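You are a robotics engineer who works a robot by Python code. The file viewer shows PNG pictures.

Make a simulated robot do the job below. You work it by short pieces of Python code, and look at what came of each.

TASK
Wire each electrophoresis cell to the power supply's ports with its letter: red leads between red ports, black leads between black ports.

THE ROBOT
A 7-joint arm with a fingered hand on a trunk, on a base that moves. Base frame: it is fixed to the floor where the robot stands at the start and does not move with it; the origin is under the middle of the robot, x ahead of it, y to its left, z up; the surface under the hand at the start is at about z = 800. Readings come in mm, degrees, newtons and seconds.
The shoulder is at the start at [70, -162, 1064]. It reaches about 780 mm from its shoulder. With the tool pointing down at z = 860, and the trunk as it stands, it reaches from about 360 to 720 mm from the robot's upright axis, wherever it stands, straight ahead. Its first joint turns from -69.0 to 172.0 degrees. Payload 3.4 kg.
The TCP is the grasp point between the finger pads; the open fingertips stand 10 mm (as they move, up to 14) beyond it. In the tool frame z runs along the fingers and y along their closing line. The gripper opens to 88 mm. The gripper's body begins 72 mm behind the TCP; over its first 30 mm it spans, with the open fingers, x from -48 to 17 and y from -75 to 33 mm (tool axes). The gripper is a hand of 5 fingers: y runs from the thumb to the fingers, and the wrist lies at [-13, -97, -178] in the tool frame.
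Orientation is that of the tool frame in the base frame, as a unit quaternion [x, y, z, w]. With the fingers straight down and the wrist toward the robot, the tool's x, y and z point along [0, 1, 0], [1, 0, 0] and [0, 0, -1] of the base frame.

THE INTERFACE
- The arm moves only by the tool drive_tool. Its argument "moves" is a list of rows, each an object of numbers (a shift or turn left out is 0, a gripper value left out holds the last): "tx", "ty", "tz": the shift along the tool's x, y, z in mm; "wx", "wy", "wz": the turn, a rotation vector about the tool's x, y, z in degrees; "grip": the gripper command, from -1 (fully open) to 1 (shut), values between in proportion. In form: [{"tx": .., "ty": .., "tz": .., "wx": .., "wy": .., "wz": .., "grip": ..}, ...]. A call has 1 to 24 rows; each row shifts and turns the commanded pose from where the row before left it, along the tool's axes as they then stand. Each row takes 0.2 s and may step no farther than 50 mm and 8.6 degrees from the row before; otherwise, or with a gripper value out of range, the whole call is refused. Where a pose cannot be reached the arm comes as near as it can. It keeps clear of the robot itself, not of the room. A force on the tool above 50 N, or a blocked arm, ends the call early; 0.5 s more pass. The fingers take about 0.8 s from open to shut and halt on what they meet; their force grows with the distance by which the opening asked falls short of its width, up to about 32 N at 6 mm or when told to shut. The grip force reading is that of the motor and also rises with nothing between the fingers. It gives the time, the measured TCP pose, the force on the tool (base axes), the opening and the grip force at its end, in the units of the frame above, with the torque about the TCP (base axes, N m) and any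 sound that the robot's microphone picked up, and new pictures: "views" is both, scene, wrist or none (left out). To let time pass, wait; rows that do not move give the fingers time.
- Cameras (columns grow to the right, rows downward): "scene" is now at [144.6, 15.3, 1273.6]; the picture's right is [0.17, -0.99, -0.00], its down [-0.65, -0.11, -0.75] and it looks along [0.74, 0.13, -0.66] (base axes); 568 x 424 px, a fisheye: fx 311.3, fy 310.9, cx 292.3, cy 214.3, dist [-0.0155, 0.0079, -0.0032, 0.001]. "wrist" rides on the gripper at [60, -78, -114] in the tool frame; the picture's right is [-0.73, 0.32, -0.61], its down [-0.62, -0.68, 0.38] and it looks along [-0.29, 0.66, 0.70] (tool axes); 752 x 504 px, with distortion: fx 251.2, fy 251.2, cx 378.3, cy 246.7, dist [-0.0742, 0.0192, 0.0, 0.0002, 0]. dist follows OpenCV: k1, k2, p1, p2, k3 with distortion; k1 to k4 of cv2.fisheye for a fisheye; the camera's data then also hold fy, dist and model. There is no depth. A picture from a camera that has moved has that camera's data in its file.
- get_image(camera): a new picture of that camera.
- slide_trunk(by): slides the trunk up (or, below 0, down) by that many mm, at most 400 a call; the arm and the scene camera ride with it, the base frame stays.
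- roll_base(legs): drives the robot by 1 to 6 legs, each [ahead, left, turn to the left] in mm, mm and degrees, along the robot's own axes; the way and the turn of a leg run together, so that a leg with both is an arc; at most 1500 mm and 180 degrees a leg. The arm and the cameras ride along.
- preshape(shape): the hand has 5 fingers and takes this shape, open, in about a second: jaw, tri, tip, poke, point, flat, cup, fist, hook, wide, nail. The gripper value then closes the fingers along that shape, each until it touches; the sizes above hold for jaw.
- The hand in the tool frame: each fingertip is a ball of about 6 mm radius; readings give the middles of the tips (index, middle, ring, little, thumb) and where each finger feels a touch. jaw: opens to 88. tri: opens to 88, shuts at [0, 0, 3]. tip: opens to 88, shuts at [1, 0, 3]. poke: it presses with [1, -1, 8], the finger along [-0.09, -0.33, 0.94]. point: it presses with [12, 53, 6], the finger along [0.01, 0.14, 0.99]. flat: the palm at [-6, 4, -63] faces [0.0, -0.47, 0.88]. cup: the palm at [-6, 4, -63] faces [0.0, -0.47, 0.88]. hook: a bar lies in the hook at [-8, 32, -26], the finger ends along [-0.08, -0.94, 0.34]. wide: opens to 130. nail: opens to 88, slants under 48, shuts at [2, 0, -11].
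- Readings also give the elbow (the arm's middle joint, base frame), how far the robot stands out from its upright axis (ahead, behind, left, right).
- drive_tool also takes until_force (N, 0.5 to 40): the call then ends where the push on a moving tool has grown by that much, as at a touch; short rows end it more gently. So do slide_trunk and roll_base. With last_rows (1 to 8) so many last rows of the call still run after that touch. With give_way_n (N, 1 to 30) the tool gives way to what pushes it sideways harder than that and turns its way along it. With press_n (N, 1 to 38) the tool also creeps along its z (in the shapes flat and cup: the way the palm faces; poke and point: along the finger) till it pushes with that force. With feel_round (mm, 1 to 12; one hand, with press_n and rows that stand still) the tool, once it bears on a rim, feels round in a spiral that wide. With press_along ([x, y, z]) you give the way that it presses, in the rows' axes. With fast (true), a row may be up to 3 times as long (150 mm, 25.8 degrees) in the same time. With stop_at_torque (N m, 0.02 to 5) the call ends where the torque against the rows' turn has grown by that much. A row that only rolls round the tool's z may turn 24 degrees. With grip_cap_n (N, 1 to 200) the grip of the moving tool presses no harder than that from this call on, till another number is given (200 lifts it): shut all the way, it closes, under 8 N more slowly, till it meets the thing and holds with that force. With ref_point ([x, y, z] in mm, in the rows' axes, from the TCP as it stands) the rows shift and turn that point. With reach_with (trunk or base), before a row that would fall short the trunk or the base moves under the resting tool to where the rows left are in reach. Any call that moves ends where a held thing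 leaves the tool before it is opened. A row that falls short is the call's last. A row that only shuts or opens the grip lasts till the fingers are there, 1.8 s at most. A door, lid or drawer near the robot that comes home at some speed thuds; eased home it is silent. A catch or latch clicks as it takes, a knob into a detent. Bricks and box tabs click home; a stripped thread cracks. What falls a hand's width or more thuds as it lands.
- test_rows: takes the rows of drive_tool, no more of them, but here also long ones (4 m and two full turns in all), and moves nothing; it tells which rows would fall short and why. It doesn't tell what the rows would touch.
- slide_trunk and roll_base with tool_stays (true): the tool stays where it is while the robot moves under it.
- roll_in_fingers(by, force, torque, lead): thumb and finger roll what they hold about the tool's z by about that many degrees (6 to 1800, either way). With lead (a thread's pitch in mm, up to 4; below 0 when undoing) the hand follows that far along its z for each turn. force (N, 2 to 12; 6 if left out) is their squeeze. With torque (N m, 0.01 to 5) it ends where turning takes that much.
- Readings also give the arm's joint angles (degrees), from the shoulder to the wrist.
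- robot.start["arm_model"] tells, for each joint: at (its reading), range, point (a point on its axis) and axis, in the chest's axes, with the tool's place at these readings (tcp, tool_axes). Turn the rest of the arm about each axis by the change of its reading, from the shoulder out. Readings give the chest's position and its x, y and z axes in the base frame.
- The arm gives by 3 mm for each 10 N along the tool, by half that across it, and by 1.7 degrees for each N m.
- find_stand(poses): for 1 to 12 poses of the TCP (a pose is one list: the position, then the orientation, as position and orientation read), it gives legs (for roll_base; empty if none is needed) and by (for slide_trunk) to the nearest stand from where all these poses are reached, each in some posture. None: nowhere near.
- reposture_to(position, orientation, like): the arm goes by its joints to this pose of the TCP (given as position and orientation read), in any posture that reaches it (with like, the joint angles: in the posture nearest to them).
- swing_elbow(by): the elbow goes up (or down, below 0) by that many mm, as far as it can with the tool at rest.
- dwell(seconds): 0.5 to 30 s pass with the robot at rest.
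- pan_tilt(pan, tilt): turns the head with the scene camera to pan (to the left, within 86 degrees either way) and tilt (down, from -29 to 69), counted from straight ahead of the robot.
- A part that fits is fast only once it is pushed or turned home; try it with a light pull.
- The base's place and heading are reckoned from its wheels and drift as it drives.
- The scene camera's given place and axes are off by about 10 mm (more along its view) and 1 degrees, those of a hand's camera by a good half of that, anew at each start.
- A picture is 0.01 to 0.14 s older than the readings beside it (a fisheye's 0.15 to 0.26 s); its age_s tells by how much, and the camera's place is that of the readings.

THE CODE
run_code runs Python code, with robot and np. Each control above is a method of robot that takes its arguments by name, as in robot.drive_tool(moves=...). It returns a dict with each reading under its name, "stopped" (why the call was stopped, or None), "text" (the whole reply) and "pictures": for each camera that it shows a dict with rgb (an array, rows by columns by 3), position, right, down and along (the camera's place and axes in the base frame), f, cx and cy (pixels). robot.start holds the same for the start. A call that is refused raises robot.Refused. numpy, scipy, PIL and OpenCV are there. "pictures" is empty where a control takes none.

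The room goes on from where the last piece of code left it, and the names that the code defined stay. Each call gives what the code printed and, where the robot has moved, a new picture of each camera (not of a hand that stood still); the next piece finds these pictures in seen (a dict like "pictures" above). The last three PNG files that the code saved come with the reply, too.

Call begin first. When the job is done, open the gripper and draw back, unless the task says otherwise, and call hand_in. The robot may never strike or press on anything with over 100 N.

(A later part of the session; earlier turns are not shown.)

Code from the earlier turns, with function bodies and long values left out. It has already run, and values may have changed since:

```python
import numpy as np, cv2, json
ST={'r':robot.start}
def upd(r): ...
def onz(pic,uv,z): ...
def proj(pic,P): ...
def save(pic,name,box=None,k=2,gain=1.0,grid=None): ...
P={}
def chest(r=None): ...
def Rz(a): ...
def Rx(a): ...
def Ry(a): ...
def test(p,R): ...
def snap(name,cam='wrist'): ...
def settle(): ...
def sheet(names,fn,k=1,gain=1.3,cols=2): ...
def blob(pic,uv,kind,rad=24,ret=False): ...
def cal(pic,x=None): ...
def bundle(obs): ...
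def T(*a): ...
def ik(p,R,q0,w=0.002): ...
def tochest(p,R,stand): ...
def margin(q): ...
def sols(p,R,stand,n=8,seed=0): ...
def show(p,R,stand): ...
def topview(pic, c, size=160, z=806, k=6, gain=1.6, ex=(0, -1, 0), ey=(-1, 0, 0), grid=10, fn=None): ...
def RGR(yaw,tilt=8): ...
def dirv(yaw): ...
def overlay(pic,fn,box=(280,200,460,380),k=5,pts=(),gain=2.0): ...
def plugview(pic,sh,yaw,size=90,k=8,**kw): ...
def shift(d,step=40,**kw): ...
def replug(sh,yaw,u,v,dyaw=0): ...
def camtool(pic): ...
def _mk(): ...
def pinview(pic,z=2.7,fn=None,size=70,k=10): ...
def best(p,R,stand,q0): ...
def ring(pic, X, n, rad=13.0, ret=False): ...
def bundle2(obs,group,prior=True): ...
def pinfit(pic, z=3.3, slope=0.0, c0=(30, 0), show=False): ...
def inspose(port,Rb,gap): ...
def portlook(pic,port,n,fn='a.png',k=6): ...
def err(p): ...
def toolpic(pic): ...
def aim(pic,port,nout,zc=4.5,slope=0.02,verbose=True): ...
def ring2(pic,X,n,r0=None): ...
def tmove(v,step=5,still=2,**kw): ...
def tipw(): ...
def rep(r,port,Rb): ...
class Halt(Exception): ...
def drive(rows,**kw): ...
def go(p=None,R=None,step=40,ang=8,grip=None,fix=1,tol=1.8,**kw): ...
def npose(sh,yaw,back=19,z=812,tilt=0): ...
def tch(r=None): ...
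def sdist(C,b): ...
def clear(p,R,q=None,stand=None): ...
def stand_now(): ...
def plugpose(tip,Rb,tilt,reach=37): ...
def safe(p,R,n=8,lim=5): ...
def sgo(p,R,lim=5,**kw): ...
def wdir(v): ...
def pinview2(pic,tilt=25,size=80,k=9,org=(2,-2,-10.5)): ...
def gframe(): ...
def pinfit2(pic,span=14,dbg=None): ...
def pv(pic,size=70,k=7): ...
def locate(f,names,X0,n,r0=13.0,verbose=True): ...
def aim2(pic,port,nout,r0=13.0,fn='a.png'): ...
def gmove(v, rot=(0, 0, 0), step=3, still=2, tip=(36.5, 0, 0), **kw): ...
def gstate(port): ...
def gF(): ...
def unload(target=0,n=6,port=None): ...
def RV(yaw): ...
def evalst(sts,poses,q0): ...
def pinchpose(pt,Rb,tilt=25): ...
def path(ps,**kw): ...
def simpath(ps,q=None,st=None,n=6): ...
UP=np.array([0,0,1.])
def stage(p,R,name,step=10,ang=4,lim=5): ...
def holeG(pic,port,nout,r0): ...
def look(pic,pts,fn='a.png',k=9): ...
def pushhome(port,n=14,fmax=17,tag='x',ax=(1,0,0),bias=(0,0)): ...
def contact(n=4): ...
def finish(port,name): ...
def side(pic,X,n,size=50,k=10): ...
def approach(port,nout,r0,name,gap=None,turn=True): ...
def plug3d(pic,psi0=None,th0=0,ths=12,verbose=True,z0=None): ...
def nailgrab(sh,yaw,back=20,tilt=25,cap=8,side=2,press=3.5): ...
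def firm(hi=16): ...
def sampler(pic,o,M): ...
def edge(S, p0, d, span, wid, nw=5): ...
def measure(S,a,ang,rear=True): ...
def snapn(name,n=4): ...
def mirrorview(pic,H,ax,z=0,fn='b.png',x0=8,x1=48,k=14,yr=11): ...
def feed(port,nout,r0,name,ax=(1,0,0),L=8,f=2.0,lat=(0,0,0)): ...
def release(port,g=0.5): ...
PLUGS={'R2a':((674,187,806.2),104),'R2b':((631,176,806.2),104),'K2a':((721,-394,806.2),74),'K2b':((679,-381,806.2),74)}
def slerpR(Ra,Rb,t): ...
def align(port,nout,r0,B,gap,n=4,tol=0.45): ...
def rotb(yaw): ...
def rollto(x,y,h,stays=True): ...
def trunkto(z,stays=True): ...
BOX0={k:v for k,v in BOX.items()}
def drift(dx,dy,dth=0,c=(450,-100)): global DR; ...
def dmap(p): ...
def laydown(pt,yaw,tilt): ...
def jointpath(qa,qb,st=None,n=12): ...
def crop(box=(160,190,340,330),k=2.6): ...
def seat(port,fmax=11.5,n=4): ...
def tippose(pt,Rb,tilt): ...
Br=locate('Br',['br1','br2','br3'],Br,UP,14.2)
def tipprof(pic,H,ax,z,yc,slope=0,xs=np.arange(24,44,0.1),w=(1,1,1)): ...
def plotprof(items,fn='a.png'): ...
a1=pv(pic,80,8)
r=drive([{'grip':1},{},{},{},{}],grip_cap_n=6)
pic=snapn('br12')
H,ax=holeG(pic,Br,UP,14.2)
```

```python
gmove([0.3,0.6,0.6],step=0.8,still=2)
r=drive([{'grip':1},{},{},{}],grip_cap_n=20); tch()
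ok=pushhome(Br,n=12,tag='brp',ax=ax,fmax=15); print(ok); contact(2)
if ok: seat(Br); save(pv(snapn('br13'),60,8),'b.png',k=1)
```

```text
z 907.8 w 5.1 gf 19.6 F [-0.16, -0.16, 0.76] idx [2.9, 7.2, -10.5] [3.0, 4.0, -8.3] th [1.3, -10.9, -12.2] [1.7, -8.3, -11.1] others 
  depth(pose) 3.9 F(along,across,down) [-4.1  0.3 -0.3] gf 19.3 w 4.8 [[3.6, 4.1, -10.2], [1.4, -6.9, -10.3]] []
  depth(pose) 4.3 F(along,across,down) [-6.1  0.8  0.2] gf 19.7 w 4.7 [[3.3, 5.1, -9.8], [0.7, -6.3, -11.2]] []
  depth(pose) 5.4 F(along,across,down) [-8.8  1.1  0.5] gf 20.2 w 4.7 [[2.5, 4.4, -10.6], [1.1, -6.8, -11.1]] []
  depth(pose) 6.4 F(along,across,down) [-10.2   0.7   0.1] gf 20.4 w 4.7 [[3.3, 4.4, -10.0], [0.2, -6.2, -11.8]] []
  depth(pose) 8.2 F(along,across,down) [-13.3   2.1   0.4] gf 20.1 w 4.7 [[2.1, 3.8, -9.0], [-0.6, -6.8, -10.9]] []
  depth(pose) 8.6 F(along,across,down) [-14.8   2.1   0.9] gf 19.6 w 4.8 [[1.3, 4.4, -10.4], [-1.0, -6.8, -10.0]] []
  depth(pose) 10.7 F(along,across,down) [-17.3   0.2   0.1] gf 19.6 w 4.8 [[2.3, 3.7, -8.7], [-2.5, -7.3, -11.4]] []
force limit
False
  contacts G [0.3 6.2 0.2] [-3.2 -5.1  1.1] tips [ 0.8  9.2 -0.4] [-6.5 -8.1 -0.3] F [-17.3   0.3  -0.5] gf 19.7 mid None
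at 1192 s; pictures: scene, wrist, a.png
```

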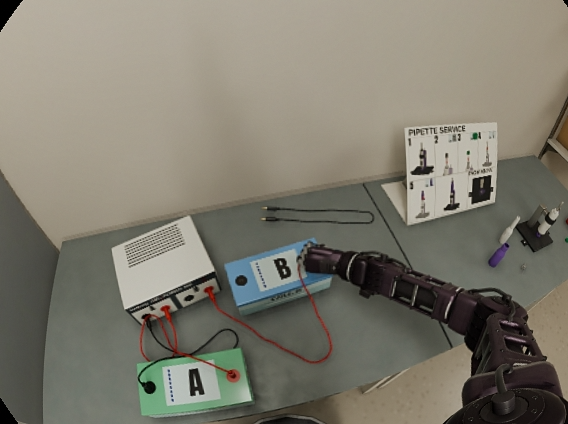

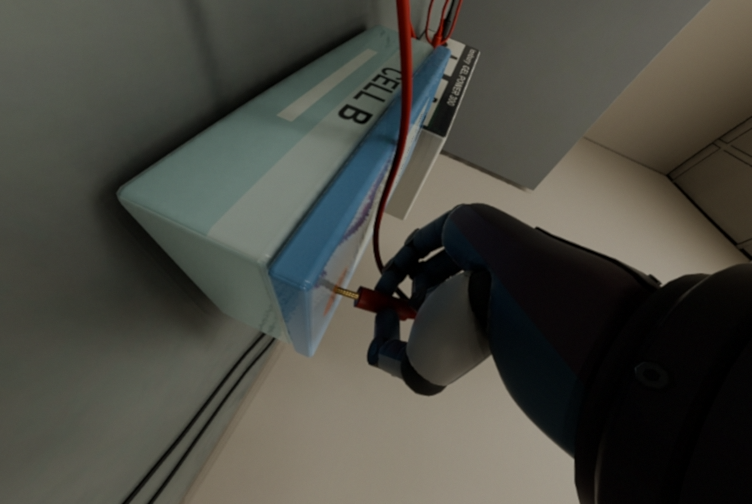

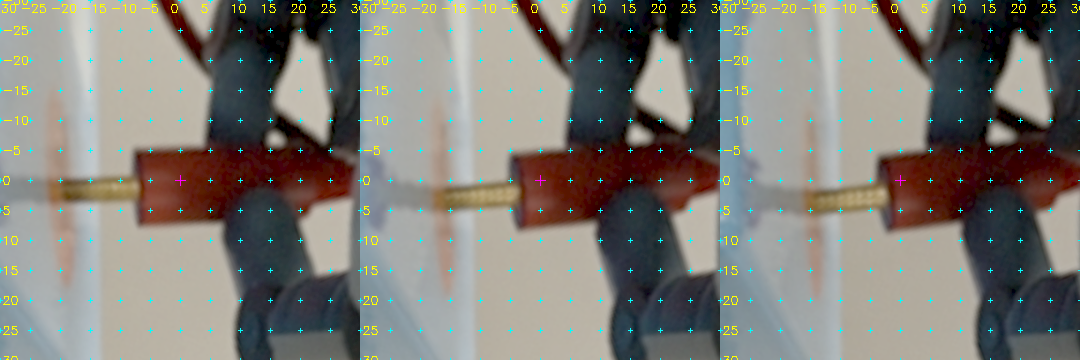

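```python
gmove([-5,-1.5,0],step=1.5,still=3); gstate(Br)
gmove([-4,-1.2,0],step=1.5,still=3); gstate(Br)
unload(-1,port=Br,n=5)
pic=snapn('br14'); H,ax=holeG(pic,Br,UP,14.2); a1=pv(pic,80,8); contact(2)
r=drive([{'grip':1},{}],grip_cap_n=5); r=drive([{'grip':0.6},{},{}]); tch()
pic=snapn('br15'); H,ax=holeG(pic,Br,UP,14.2); save(np.hstack([a1,pv(pic,80,8)]),'a.png',k=1)
```

```text
depth(pose) 8.9 F(along,across,down) [-9.4  1.8  0.1] gf 19.8 w 4.8 [[2.1, 4.0, -9.8], [-2.6, -7.3, -10.3]] []
  depth(pose) 8.1 F(along,across,down) [-4.1  1.4 -0.3] gf 19.7 w 4.8 [[2.7, 3.9, -10.2], [-0.3, -7.2, -10.8]] []
  depth(pose) 6.4 F(along,across,down) [-0.5  0.3 -0.3] gf 20.1 w 4.8 [[2.7, 3.5, -10.1], [0.1, -7.3, -11.4]] []
  hole [28.5 -0.9  1. ] by pose [30.1 -1.3  1. ] rad 14.79 e 0.10 axis [1.0, 0.0, -0.006]
  contacts G [1.2 5.5 0.2] [-2.  -5.2  0.1] tips [1.6 9.5 0.2] [-3.5 -8.8  0.6] F [ 0.   0.3 -1. ] gf 20.2 mid None
  z 905.0 w 19.8 gf 0.1 F [-0.69, -0.37, 0.65] idx [2.5, 16.0, -10.3] None th [2.2, -16.8, -11.4] None others [[-8.0, 2.9, -18.3], None, None]
  hole [28.5 -0.5  0.8] by pose [30.1 -1.2  1. ] rad 14.87 e 0.09 axis [1.0, -0.002, -0.006]
at 1202 s; pictures: scene, wrist, a.png
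```

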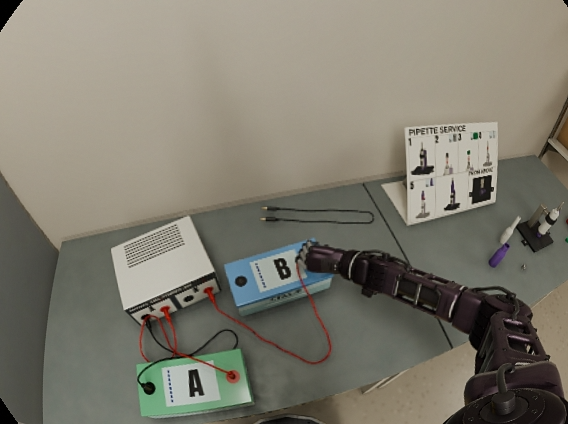

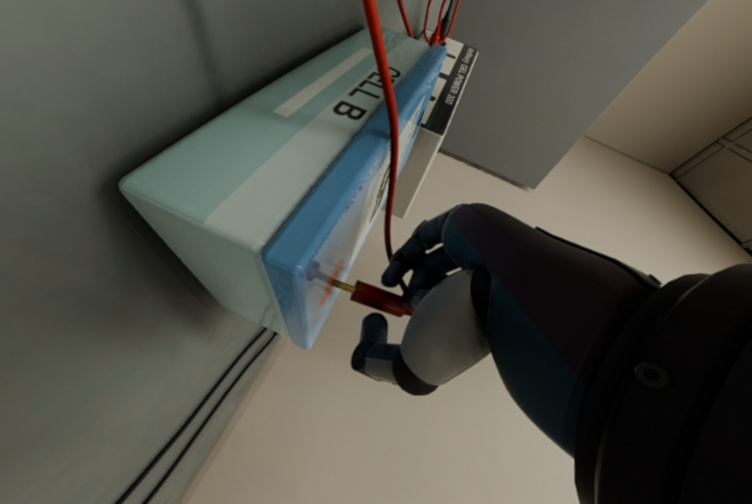

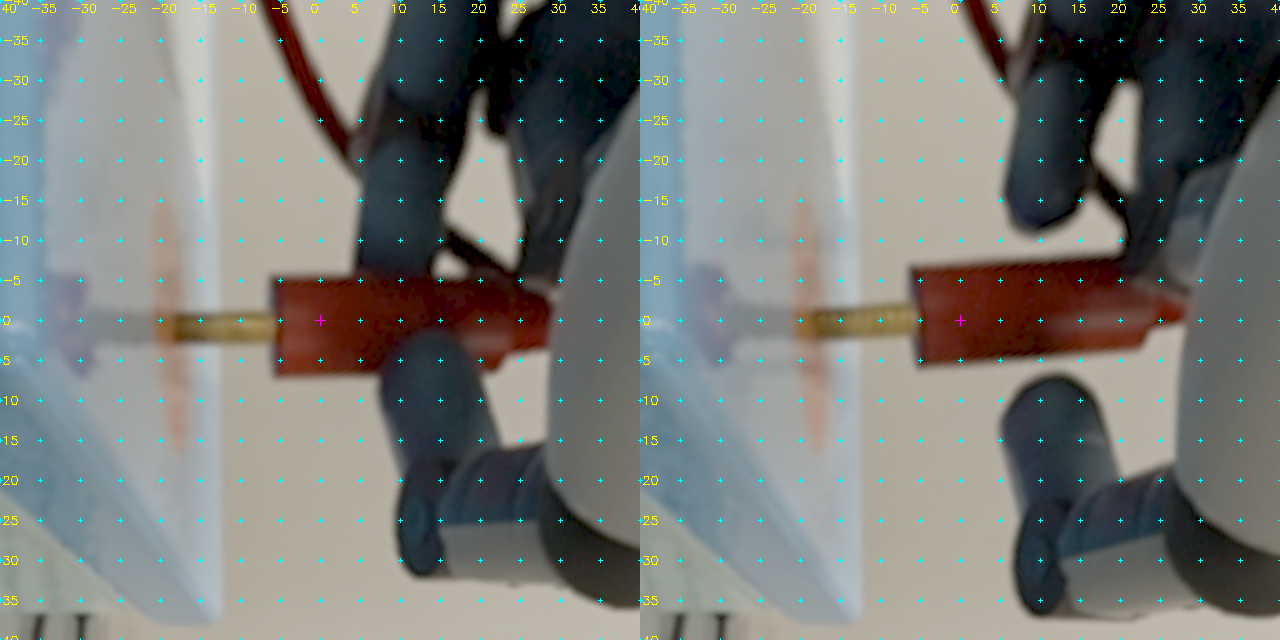

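```python
def faceview(pic,x0=6,x1=36,k=16,yr=11,z=0):
    o,M=gframe(); c=cal(toolpic(pic)); im=pic.get('rgbf',pic['rgb'].astype(np.float32))
    A,Bm=np.meshgrid(np.arange(x1,x0,-1/k),np.arange(yr,-yr,-1/k)); W=np.stack([A,Bm,np.full_like(A,z)],-1)
    uv=proj(c,(o+W@M.T).reshape(-1,3)).reshape(*A.shape,2).astype(np.float32); s=cv2.remap(im,uv[...,0],uv[...,1],cv2.INTER_CUBIC)
    v=(255*(np.clip(s,0,255)/255)**0.5).astype(np.uint8).copy()
    for x in range(10,x1,5): X=int((x1-x)*k); cv2.line(v,(X,0),(X,14),(255,255,0),1); cv2.putText(v,str(x),(X+2,26),0,0.45,(255,255,0),1)
    cv2.line(v,(0,int(yr*k)),(12,int(yr*k)),(255,0,255),1); return v
old=[faceview(P[n]) for n in ['ar12','br12','br15']]
gmove([-4.5,0,-0.5],step=1.5,still=3); tch()
r=drive([{'grip':1},{},{},{},{}],grip_cap_n=6); tch(); c=contact(2); new=[faceview(snapn('br16'))]
for i in range(2):
    gmove([0,-1.2,-1.7],step=0.8,still=3); gstate(Br); c=contact(2); pic=snapn('br17%d'%i); H,ax=holeG(pic,Br,UP,14.2); new.append(faceview(pic))
save(np.vstack([np.hstack(old),np.hstack(new)]),'a.png',k=1)
```

```text
z 910.0 w 18.3 gf 0.0 F [-0.24, 0.27, 0.14] idx [2.2, 15.8, -9.7] None th [2.2, -16.8, -11.4] None others 
  z 910.1 w 5.5 gf 6.0 F [-0.32, -0.16, 0.16] idx [2.2, 7.1, -10.3] [3.2, 2.5, -9.5] th [2.3, -13.0, -11.0] [1.4, -8.1, -9.7] others 
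  contacts G [ 0.7  4.8 -0.1] [ 0.4 -5.9  0.5] tips [0.3 9.1 0.1] [  0.7 -10.7  -0.8] F [-0.6  0.1 -0.3] gf 6.4 mid None
  depth(pose) 2.6 F(along,across,down) [-1.   0.6 -0. ] gf 5.9 w 5.6 [[3.1, 3.1, -10.2], [1.8, -8.5, -11.4]] []
  contacts G [0.8 5.3 0.2] [-0.1 -6.5 -0.6] tips [0.3 9.1 0.1] [  0.7 -10.7  -0.8] F [-0.9  0.2  0.2] gf 5.9 mid None
  hole [33.6 -0.4  2.3] by pose [33.8 -1.2  2.8] rad 14.60 e 0.10 axis [1.0, -0.002, -0.006]
  depth(pose) 2.5 F(along,across,down) [-0.7  0.4  0.3] gf 6.0 w 5.6 [[2.8, 3.7, -9.7], [2.4, -8.1, -10.6]] []
  contacts G [0.9 5.2 0.2] [-0.5 -6.1 -0.5] tips [0.3 9.1 0.1] [  0.7 -10.7  -0.8] F [-1.6  1.   0.1] gf 6.2 mid None
  hole [33.8  0.9  4.8] by pose [33.9 -0.   5.3] rad 14.62 e 0.09 axis [1.0, -0.002, -0.006]
at 1211 s; pictures: scene, wrist, a.png
```

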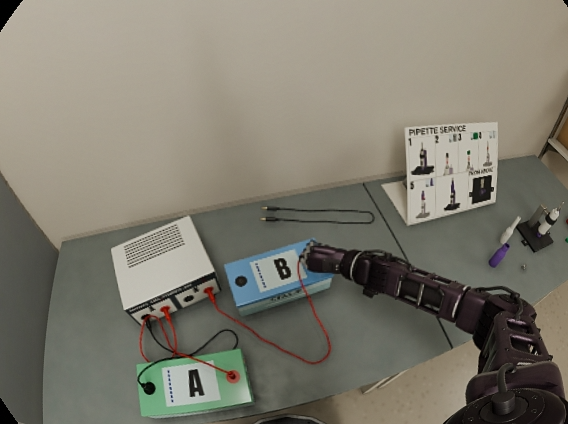

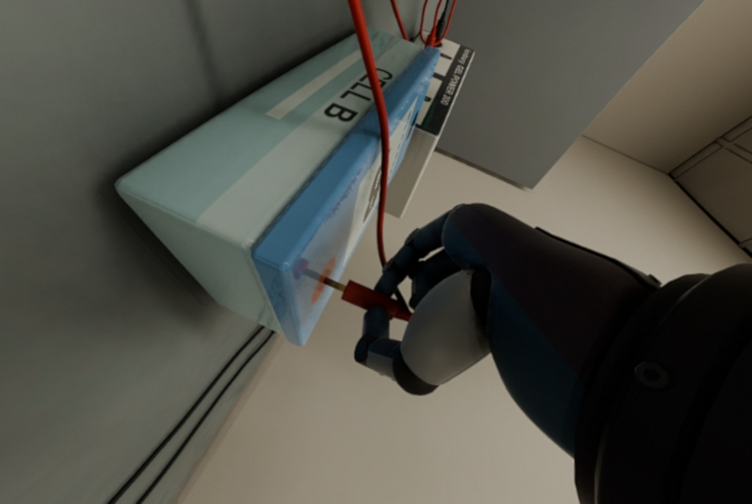

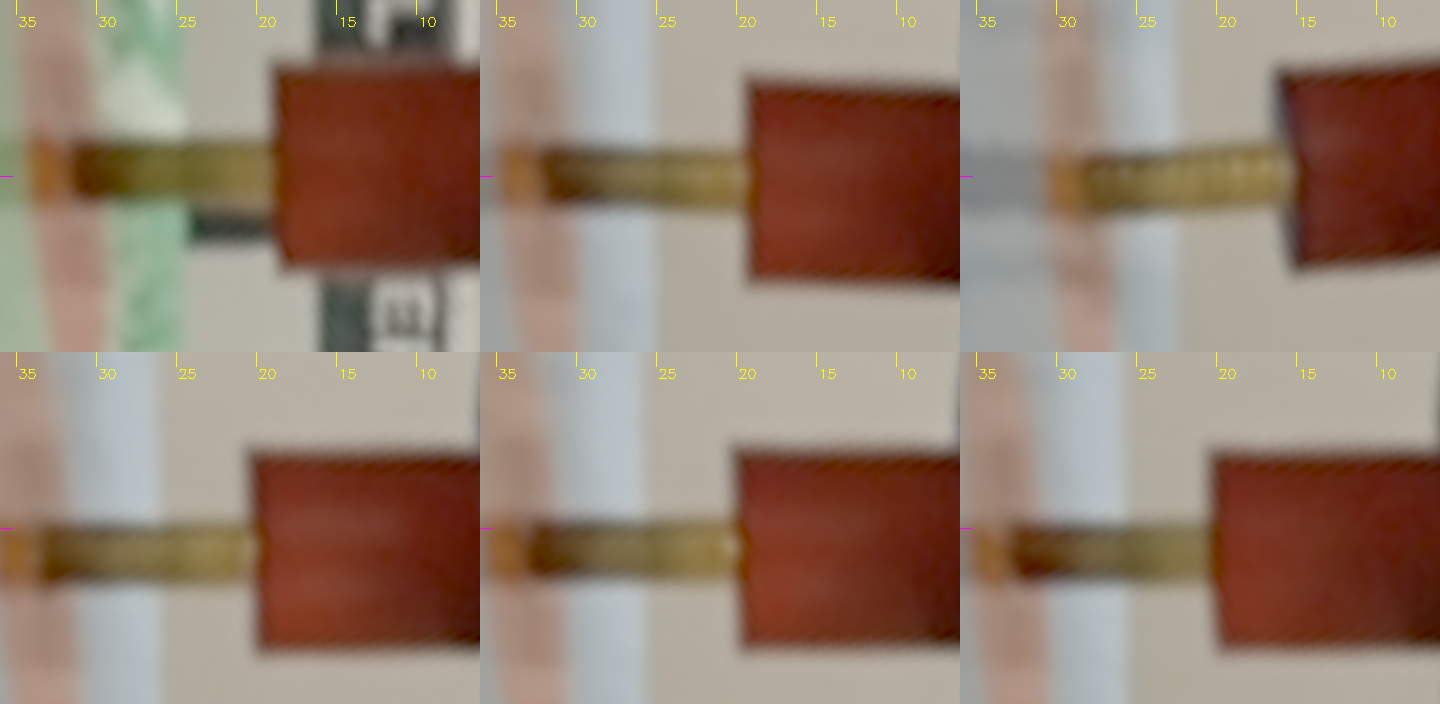

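```python
r=drive([{'grip':1},{},{},{}],grip_cap_n=20); tch()
v=[]
for i in range(3):
    r=gmove([2.0,0,0],step=1,still=3); gstate(Br); v.append(faceview(snapn('br18%d'%i,2)))
    if -gF()[0]>8: break
contact(2); save(np.hstack(v),'a.png',k=1)
```

```text
z 908.6 w 4.1 gf 19.8 F [0.43, 0.54, 0.9] idx [2.2, 7.1, -10.3] [2.4, 3.6, -9.4] th [1.8, -10.7, -12.0] [2.1, -8.3, -10.2] others 
  depth(pose) 1.8 F(along,across,down) [-2.   1.   0.5] gf 19.9 w 4.1 [[3.0, 4.7, -9.7], [1.7, -8.3, -9.9]] []
  depth(pose) 4.3 F(along,across,down) [-3.3  0.8  0.5] gf 20.0 w 4.1 [[2.9, 4.0, -10.3], [2.4, -7.1, -10.6]] []
  depth(pose) 7.0 F(along,across,down) [-2.5  1.3  0.3] gf 20.4 w 4.1 [[2.7, 4.5, -8.9], [1.1, -6.8, -10.5]] []
  contacts G [1.7 5.9 1. ] [-1.  -4.5  1.1] tips [0.3 9.1 0.1] [-1.6 -9.2 -0.1] F [-2.6  1.6  0.5] gf 20.1 mid None
at 1216 s; pictures: scene, wrist, a.png
```

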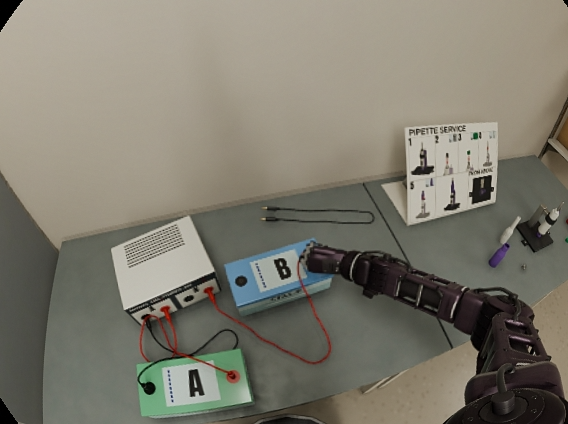

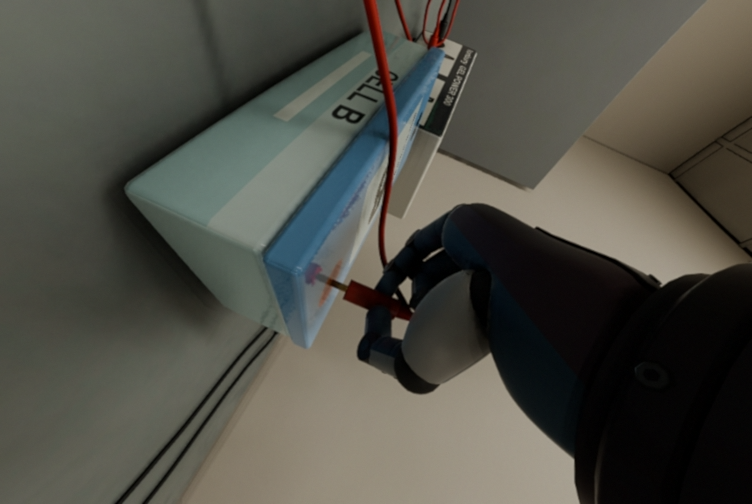

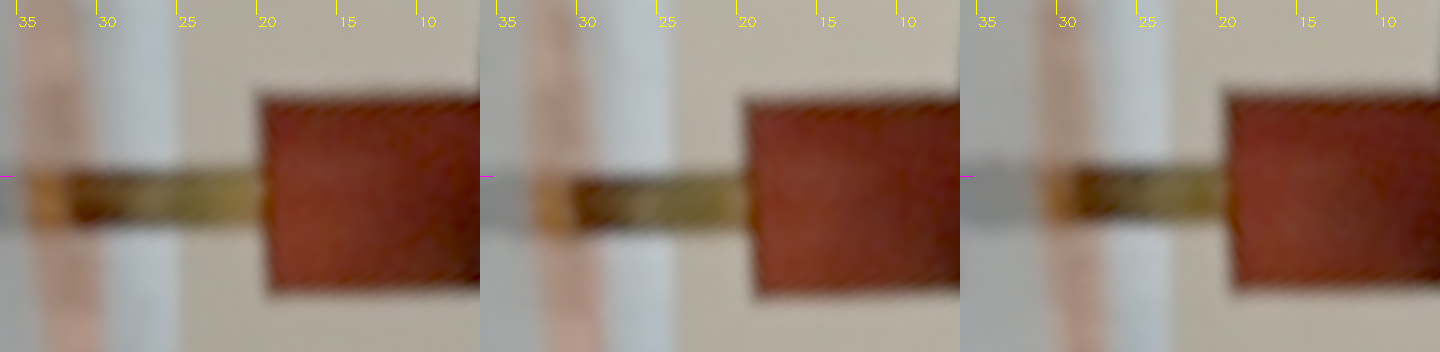

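```python
def pushon(port,tag,n=9,fmax=14):
    v=[];ok=False
    for i in range(n):
        F=gF(); r=gmove([2.2,np.clip(0.25*F[1],-.35,.35),np.clip(0.25*F[2],-.35,.35)],step=1.2,still=3); gstate(port)
        if i%2==1: v.append(faceview(snap(tag+str(i)),k=12))
        if 'snap' in r['text'] or 'click' in r['text']: ok=True; break
        t=r.get('touch')
        if -gF()[0]>fmax or not t or not t[0] or not t[4] or r['width']<2.5: print('halt'); break
    if ok: seat(port)
    v.append(faceview(snapn(tag+'e'),k=12)); save(np.hstack(v[-4:]),'a.png',k=1); return ok
ok=pushon(Br,'brq'); print(ok)
```

```text
depth(pose) 8.3 F(along,across,down) [-2.9  1.   0.9] gf 20.3 w 4.1 [[3.3, 3.7, -9.0], [1.8, -7.7, -10.0]] []
  depth(pose) 10.1 F(along,across,down) [-7.  -0.2 -0.6] gf 20.6 w 4.0 [[2.7, 4.5, -9.6], [1.2, -7.0, -9.7]] []
  depth(pose) 8.7 F(along,across,down) [-9.8 -0.8  0.1] gf 20.4 w 4.0 [[2.9, 3.0, -9.2], [1.3, -7.2, -10.8]] []
  depth(pose) 11.2 F(along,across,down) [-11.8  -0.1  -0.9] gf 20.0 w 4.5 [[2.9, 4.2, -8.8], [0.0, -7.4, -10.2]] []
  depth(pose) 12.7 F(along,across,down) [-13.3  -0.5  -0.5] gf 20.0 w 4.6 [[3.4, 4.4, -8.5], [-0.3, -6.9, -11.6]] []
  depth(pose) 13.7 F(along,across,down) [-15.1  -1.    0. ] gf 20.3 w 4.7 [[3.4, 4.0, -8.6], [-0.9, -6.4, -11.3]] []
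halt
False
at 1223 s; pictures: scene, wrist, a.png
```

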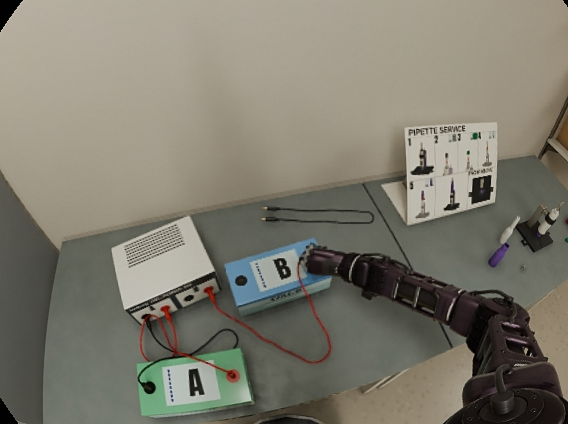

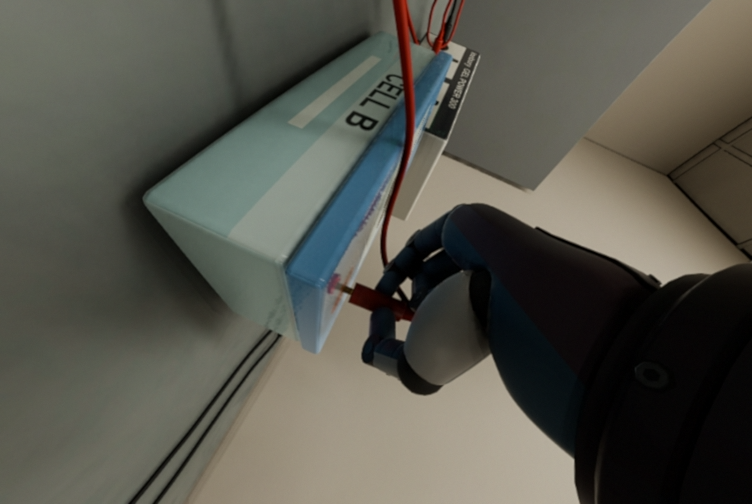

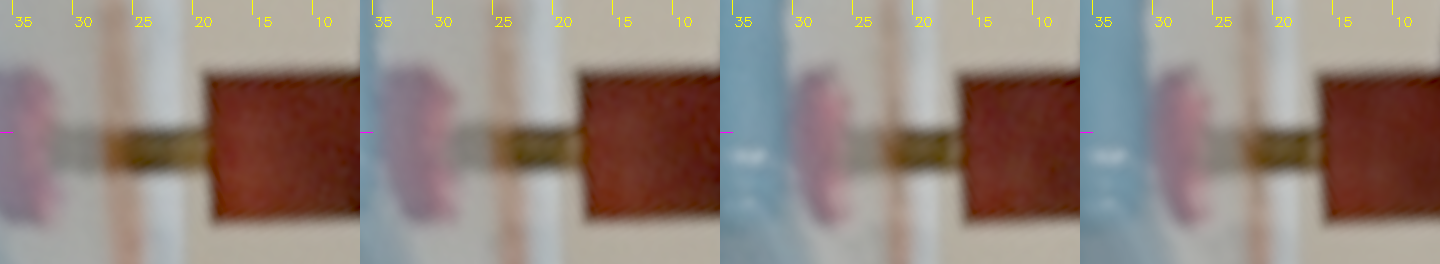

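```python
v=[];ok=False
r=drive([{'grip':1},{},{}],grip_cap_n=24); tch()
for i in range(6):
    F=gF(); r=gmove([1.6,np.clip(0.25*F[1],-.3,.3),np.clip(0.25*F[2],-.3,.3)],step=0.9,still=3); gstate(Br); v.append(faceview(snap('brr%d'%i),k=12))
    if 'snap' in r['text'] or 'click' in r['text']: ok=True; break
    t=r.get('touch')
    if -gF()[0]>21 or not t or not t[0] or not t[4] or r['width']<2.5: print('halt'); break
print(ok); contact(2); save(np.hstack(v[-4:]),'a.png',k=1)
```

```text
z 897.6 w 4.4 gf 24.5 F [-0.04, -1.39, 14.83] idx [2.2, 7.1, -10.3] [2.4, 3.9, -9.2] th [-1.0, -10.9, -12.0] [-0.9, -7.0, -11.1] others 
  depth(pose) 14.3 F(along,across,down) [-16.5  -0.4   0.5] gf 23.9 w 4.0 [[3.1, 4.6, -9.1], [-1.4, -6.8, -11.1]] []
  depth(pose) 18.2 F(along,across,down) [-12.6  -0.3   0.1] gf 23.8 w 4.0 [[3.1, 4.7, -8.9], [-0.7, -6.7, -11.2]] ['heard: snap']
True
  contacts G [1.8 5.9 1.1] [-2.5 -5.3  1. ] tips [0.3 9.1 0.1] [-3.4 -8.9 -0.1] F [-12.7  -0.6   0.1] gf 24.1 mid None
at 1227 s; pictures: scene, wrist, a.png
```

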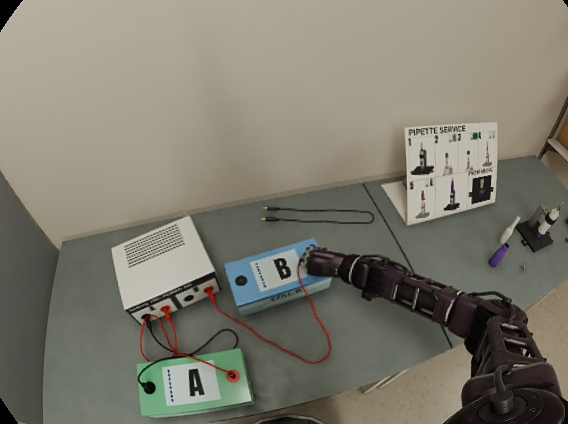

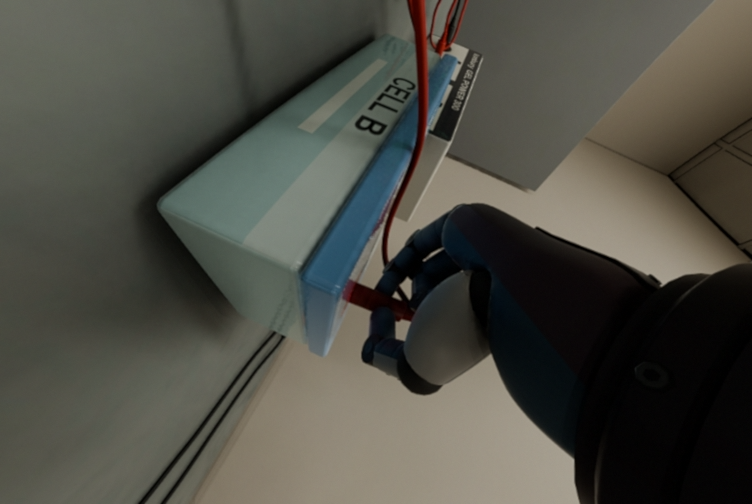

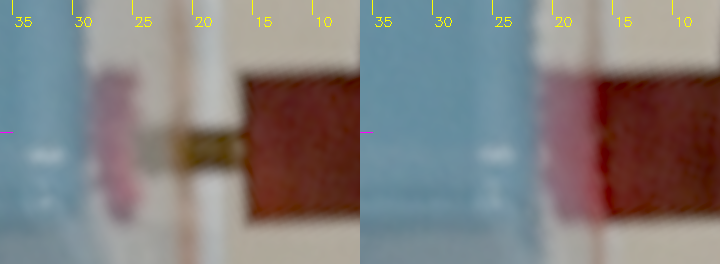

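```python
seat(Br,fmax=14.5,n=2)
release(Br,0.5)
gmove([-2,0,-10]); tch(); pic=snapn('br19'); a1=side(pic,Br,UP)
gmove([-1,0,-22],step=5,until_force=3); tch(); pic=snapn('br20'); a2=side(pic,Br,UP)
save(np.hstack([a1,a2]),'a.png',k=1)
gmove([-30,-25,-20],step=8); tch(); gmove([-60,0,0],step=12); tch()
BOX0['Brplug']=((463.8,-462.3),0,(6,6),922); drift(-3,-12)
save(snap('s','scene'),'s.png',k=2,gain=1.4)
```

```text
depth(pose) 18.3 F(along,across,down) [-15.5  -0.6   0.5] gf 24.4 w 4.0 [[3.7, 4.2, -9.0], [-2.0, -7.3, -11.0]] []
  depth(pose) 17.2 F(along,across,down) [-0.4  0.4 -0.3] gf 23.9 w 4.1 [[4.2, 3.5, -9.4], [0.5, -7.5, -10.1]] []
  z 895.7 w 23.8 gf 0.1 F [-0.35, -0.37, 0.18] idx [1.5, 18.2, -10.6] None th [2.0, -17.7, -11.0] None others 
  z 897.2 w 22.4 gf 0.0 F [0.44, -0.15, -0.23] idx [1.6, 17.6, -10.0] None th [2.0, -17.7, -11.0] None others 
  z 896.4 w 22.4 gf 0.0 F [0.14, 0.23, -0.34] idx [1.6, 17.6, -10.0] None th [2.0, -17.7, -11.0] None others 
  z 928.1 w 22.4 gf 0.1 F [-0.5, -0.09, 0.27] idx [1.6, 17.6, -10.0] None th [2.0, -17.7, -11.0] None others 
  z 987.3 w 22.4 gf 0.0 F [-0.22, 0.13, 0.26] idx [1.6, 17.6, -10.0] None th [2.0, -17.7, -11.0] None others
at 1240 s; pictures: scene, wrist, a.png, s.png
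```

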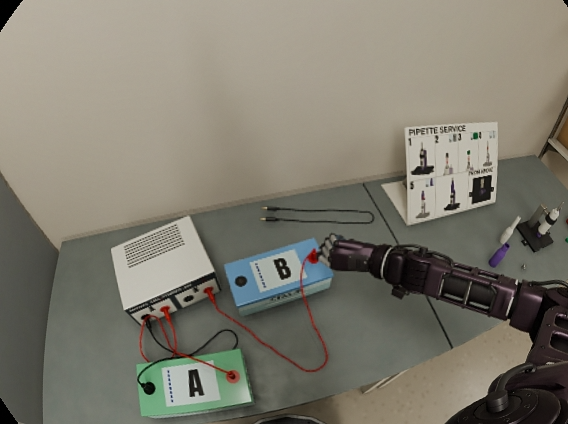

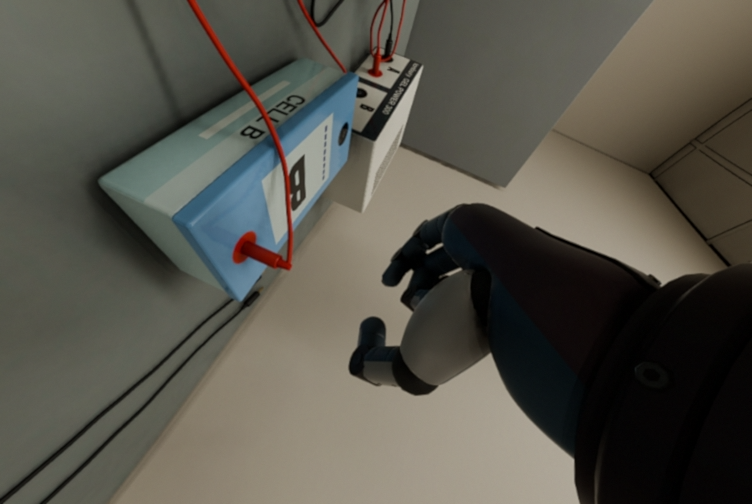

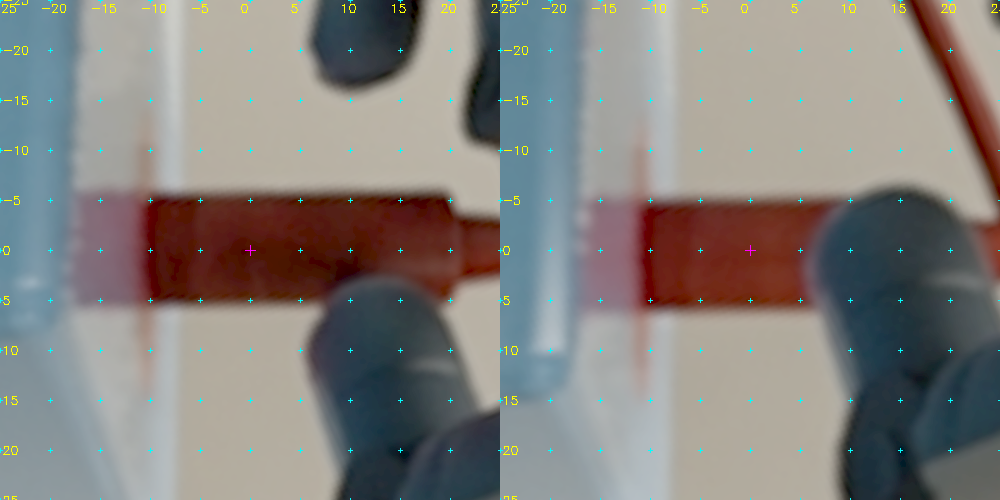

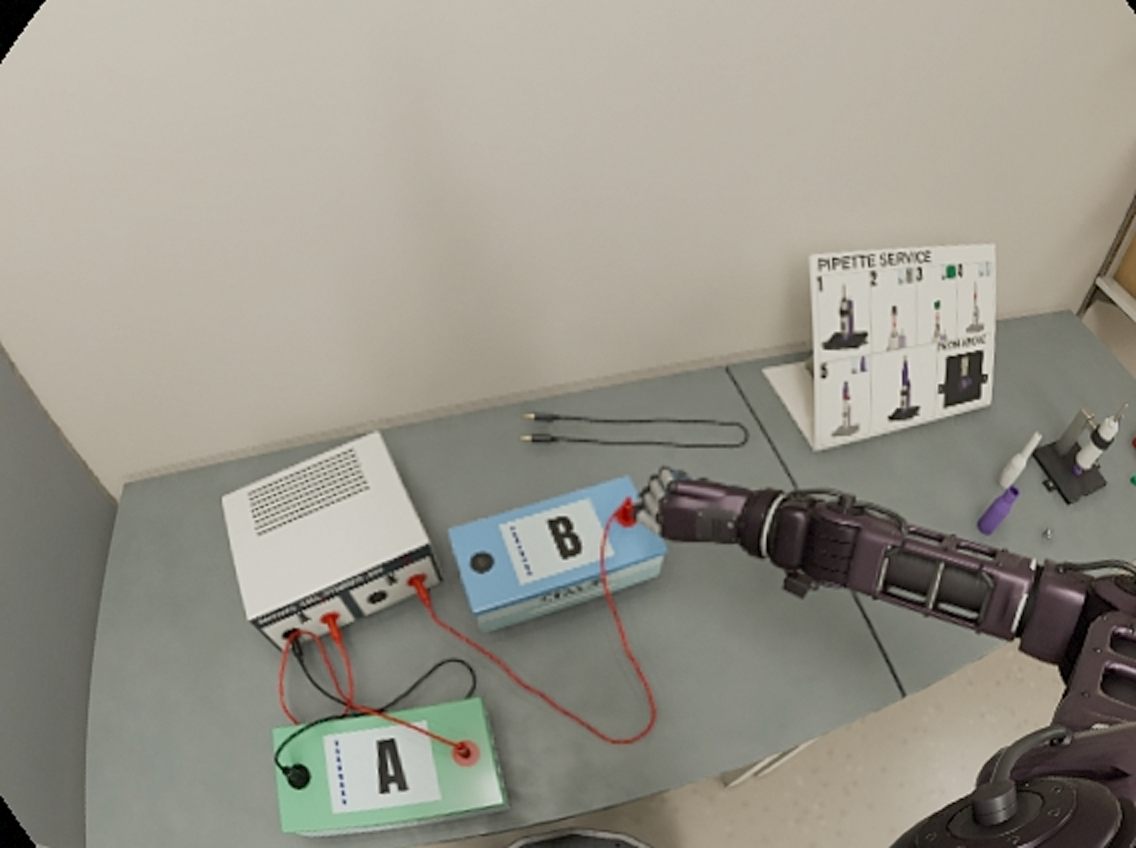

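```python
CH=[0,1,0]
c=cal(P['s'])
for nm,t,b in (('a',(262.5,208),(279,209.5)),('b',(260.5,219),(278,219.5))):
    tip=onz(c,t,806); tail=onz(c,b,806); print(nm,tip,tail,np.degrees(np.arctan2(*(tip-tail)[[1,0]])))
print('poster',onz(c,(407,224),801),onz(c,(381,185),801),'seam',onz(c,(364,184),801),onz(c,(451,347),801),'back',onz(c,(300,195),801))
BOX0['poster']=((620,-900),0,(130,130),1050); drift(-3,-12)
sb=dmap(PLUGS['K2b'][0]); sa=dmap(PLUGS['K2a'][0])
poses=[npose(sb,74,21,806,25),npose(sb,74,21,960,25),npose(sa,60,21,806,20)]
evalst([(-80,-275,0,1310),(-80,-275,0,1200),(-70,-400,20,1200),(-70,-400,20,1280),(-70,-450,35,1250),(-70,-350,10,1250)],poses,np.array([60,30,-80,60,50,-45,50.]))
```

```text
a [ 725.4 -395.4  806. ] [ 706.  -443.8  806. ] 68.1605372525058
b [ 682.1 -380.8  806. ] [ 666.7 -431.6  806. ] 73.15991499890019
poster [ 549.3 -817.1  801. ] [ 734.7 -812.9  801. ] seam [ 753.7 -754.8  801. ] [ 145.8 -750.5  801. ] back [ 756.  -525.5  801. ]
(-80, -275, 0, 1310)
     (-93, [54, 6, -58, 12, 70, -14, 18], {'Brplug': (23, 31)})
     (-27, [67, 7, -63, 12, 75, -28, 19], {})
     (-119, [56, 5, -69, 12, 34, -18, 71], {'wall': (8, 1)})
(-80, -275, 0, 1200)
     (-42, [63, 7, -62, 12, 74, -24, 19], {'Brplug': (7, 30)})
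     (10, [77, 8, -57, 12, 68, -41, 21], {})
     (-70, [65, 5, -67, 12, 45, -26, 58], {'wall': (8, 1), 'Brplug': (25, 30)})
(-70, -400, 20, 1200)
     (28, [60, 25, -77, 30, 57, -25, 63], {'B': (28, 31), 'Brplug': (13, 29)})
     (31, [70, 41, -71, 63, 50, -50, 74], {})
     (-23, [63, 14, -65, 12, 39, -30, 73], {'wall': (8, 1), 'Brplug': (29, 29)})
(-70, -400, 20, 1280)
     (-31, [54, 16, -67, 12, 65, -14, 44], {'Brplug': (18, 30)})
     (40, [61, 35, -68, 53, 46, -41, 72], {})
     (-59, [56, 14, -60, 12, 25, -24, 82], {'wall': (8, 1)})
(-70, -450, 35, 1250)
     (27, [45, 32, -45, 29, 38, -24, 64], {'B': (28, 31), 'Brplug': (17, 29)})
     (33, [56, 54, -62, 69, 42, -48, 84], {})
     (-23, [54, 24, -43, 12, 20, -28, 79], {'wall': (8, 1)})
(-70, -350, 10, 1250)
     (-33, [58, 10, -67, 12, 71, -17, 32], {'Brplug': (13, 30)})
     (41, [69, 27, -73, 45, 56, -40, 60], {})
     (-61, [60, 8, -72, 12, 40, -24, 74], {'wall': (8, 1)})
at 1240 s; pictures: none, as the robot has not moved
```

```python
poses=[npose(sb,74,21,806,25),npose(sb,74,21,806,15),npose(sb,74,21,960,25),npose(sa,60,21,806,15)]
evalst([(-65,-400,55,1230),(-65,-330,55,1230),(-65,-400,70,1230),(-65,-330,40,1200),(-65,-460,55,1230)],poses,np.array([50,60,-70,60,50,-35,60.]))
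```

```text
(-65, -400, 55, 1230)
     (55, [16, 70, -52, 57, 35, -17, 108], {'B': (28, 31), 'Brplug': (28, 30)})
     (54, [27, 70, -63, 58, 41, -27, 99], {})
     (53, [23, 94, -54, 83, 51, -28, 104], {})
     (37, [35, 62, -61, 39, 48, -33, 93], {'wall': (7, 1)})
(-65, -330, 55, 1230)
     (50, [9, 74, -54, 52, 41, -5, 108], {'B': (28, 31), 'Brplug': (29, 30)})
     (53, [24, 76, -72, 55, 48, -15, 100], {})
     (46, [17, 101, -63, 80, 57, -12, 105], {})
     (34, [32, 67, -70, 36, 63, -23, 86], {'wall': (7, 1)})
(-65, -400, 70, 1230)
     (30, [20, 82, -95, 56, 134, 14, 49], {'B': (28, 31)})
     (35, [-6, 82, -55, 58, 29, -13, 137], {})
     (34, [-14, 112, -68, 82, 130, 16, 63], {})
     (39, [18, 76, -75, 41, 68, -18, 106], {'wall': (7, 1)})
(-65, -330, 40, 1200)
     (55, [33, 64, -55, 57, 53, -22, 75], {'B': (28, 31), 'Brplug': (19, 29)})
     (48, [39, 63, -60, 58, 47, -33, 76], {})
     (42, [49, 81, -61, 80, 60, -39, 76], {})
     (37, [46, 53, -58, 39, 44, -38, 78], {'wall': (7, 1)})
(-65, -460, 55, 1230)
     (54, [18, 62, -39, 57, 33, -27, 97], {'B': (28, 31), 'Brplug': (25, 30)})
     (46, [30, 63, -55, 56, 37, -35, 95], {})
     (41, [36, 86, -57, 83, 47, -40, 102], {})
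     (33, [40, 54, -55, 35, 39, -39, 92], {'wall': (7, 1)})
at 1240 s; pictures: none, as the robot has not moved
```

```python
pp=[pinchpose((450,-470,1050),slerpR(RV(0),rotb(100),0.5)),pinchpose((520,-420,1030),rotb(95))]
simpath(pp); path(pp)
rollto(-75,-350,22); trunkto(1250)
pp=[pinchpose((610,-400,1000),rotb(80))]; simpath(pp); path(pp)
rollto(-70,-400,40)
print(ST['r']['joint angles'])
```

```text
[ 457.2 -470.  1041.8] [54, 64, -72, 108, 48, -26, 4] margin 34 {}
   [ 521.8 -417.2 1019.6] [58, 43, -65, 81, 69, -45, 36] margin 36 {}
at [458.1, -469.5, 1041.1] q [59.0, 64.0, -78.0, 108.0, 47.0, -24.0, 7.0] clear {}
at [520.6, -416.6, 1017.8] q [61.0, 44.0, -70.0, 81.0, 70.0, -42.0, 37.0] clear {}
base [-75.4, -349.7, 21.9] tcp [521.9, -419.6, 1018.8] q [47.0, 70.0, -63.0, 102.0, 54.0, -38.0, 67.0] elbow [252.3, -694.5, 1234.7]
chest [-72.2, -352.5, 1252.5] tcp [522.1, -419.9, 1019.6] q [53.0, 73.0, -61.0, 106.0, 60.0, -46.0, 64.0] elbow [250.2, -700.4, 1196.3]
   [ 612.4 -397.8  989.6] [57, 56, -61, 84, 49, -51, 73] margin 30 {}
at [613.5, -399.7, 991.1] q [56.0, 56.0, -60.0, 84.0, 49.0, -52.0, 72.0] clear {}
base [-68.0, -401.8, 39.9] tcp [612.3, -403.6, 990.4] q [43.0, 78.0, -55.0, 96.0, 45.0, -47.0, 91.0] elbow [333.5, -663.0, 1201.5]
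[42.6, 78.4, -55.3, 96.3, 45.3, -47.0, 91.3]
at 1258 s; pictures: scene, wrist
```

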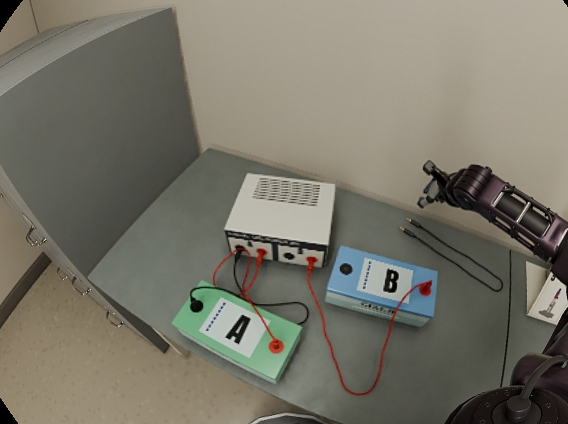

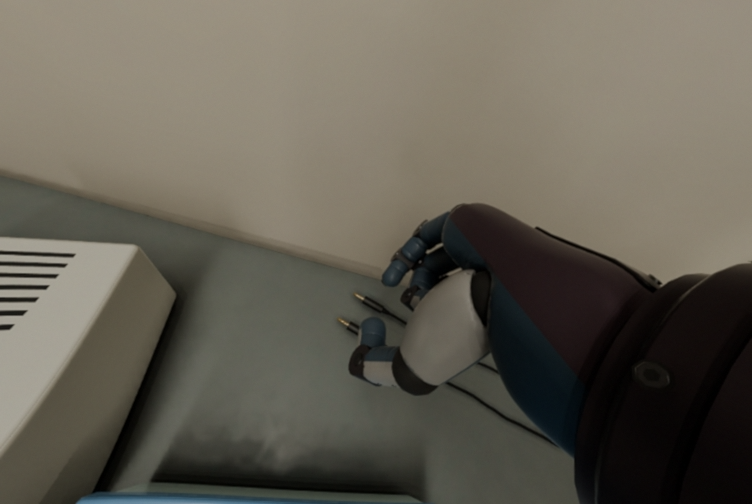

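```python
sgo(*pinchpose((640,-400,930),rotb(76)))
rollto(-66,-400,52); trunkto(1230)
pic=snap('k0'); save(topview(pic,(700,-400),size=200,k=4),'a.png',k=1)
c=cal(pic); save(pic,'w.png',k=2,gain=1.5,grid=50)
```

```text
at [643.8, -395.5, 918.7] q [40.0, 68.0, -56.0, 80.0, 39.0, -41.0, 92.0] clear {}
base [-67.5, -396.3, 51.8] tcp [643.4, -395.0, 919.1] q [23.0, 86.0, -56.0, 86.0, 35.0, -30.0, 114.0] elbow [364.6, -605.1, 1216.9]
chest [-63.8, -399.6, 1231.9] tcp [642.9, -395.7, 919.8] q [26.0, 89.0, -57.0, 88.0, 39.0, -32.0, 112.0] elbow [364.5, -611.4, 1210.1]
at 1264 s; pictures: scene, wrist, a.png, w.png
```

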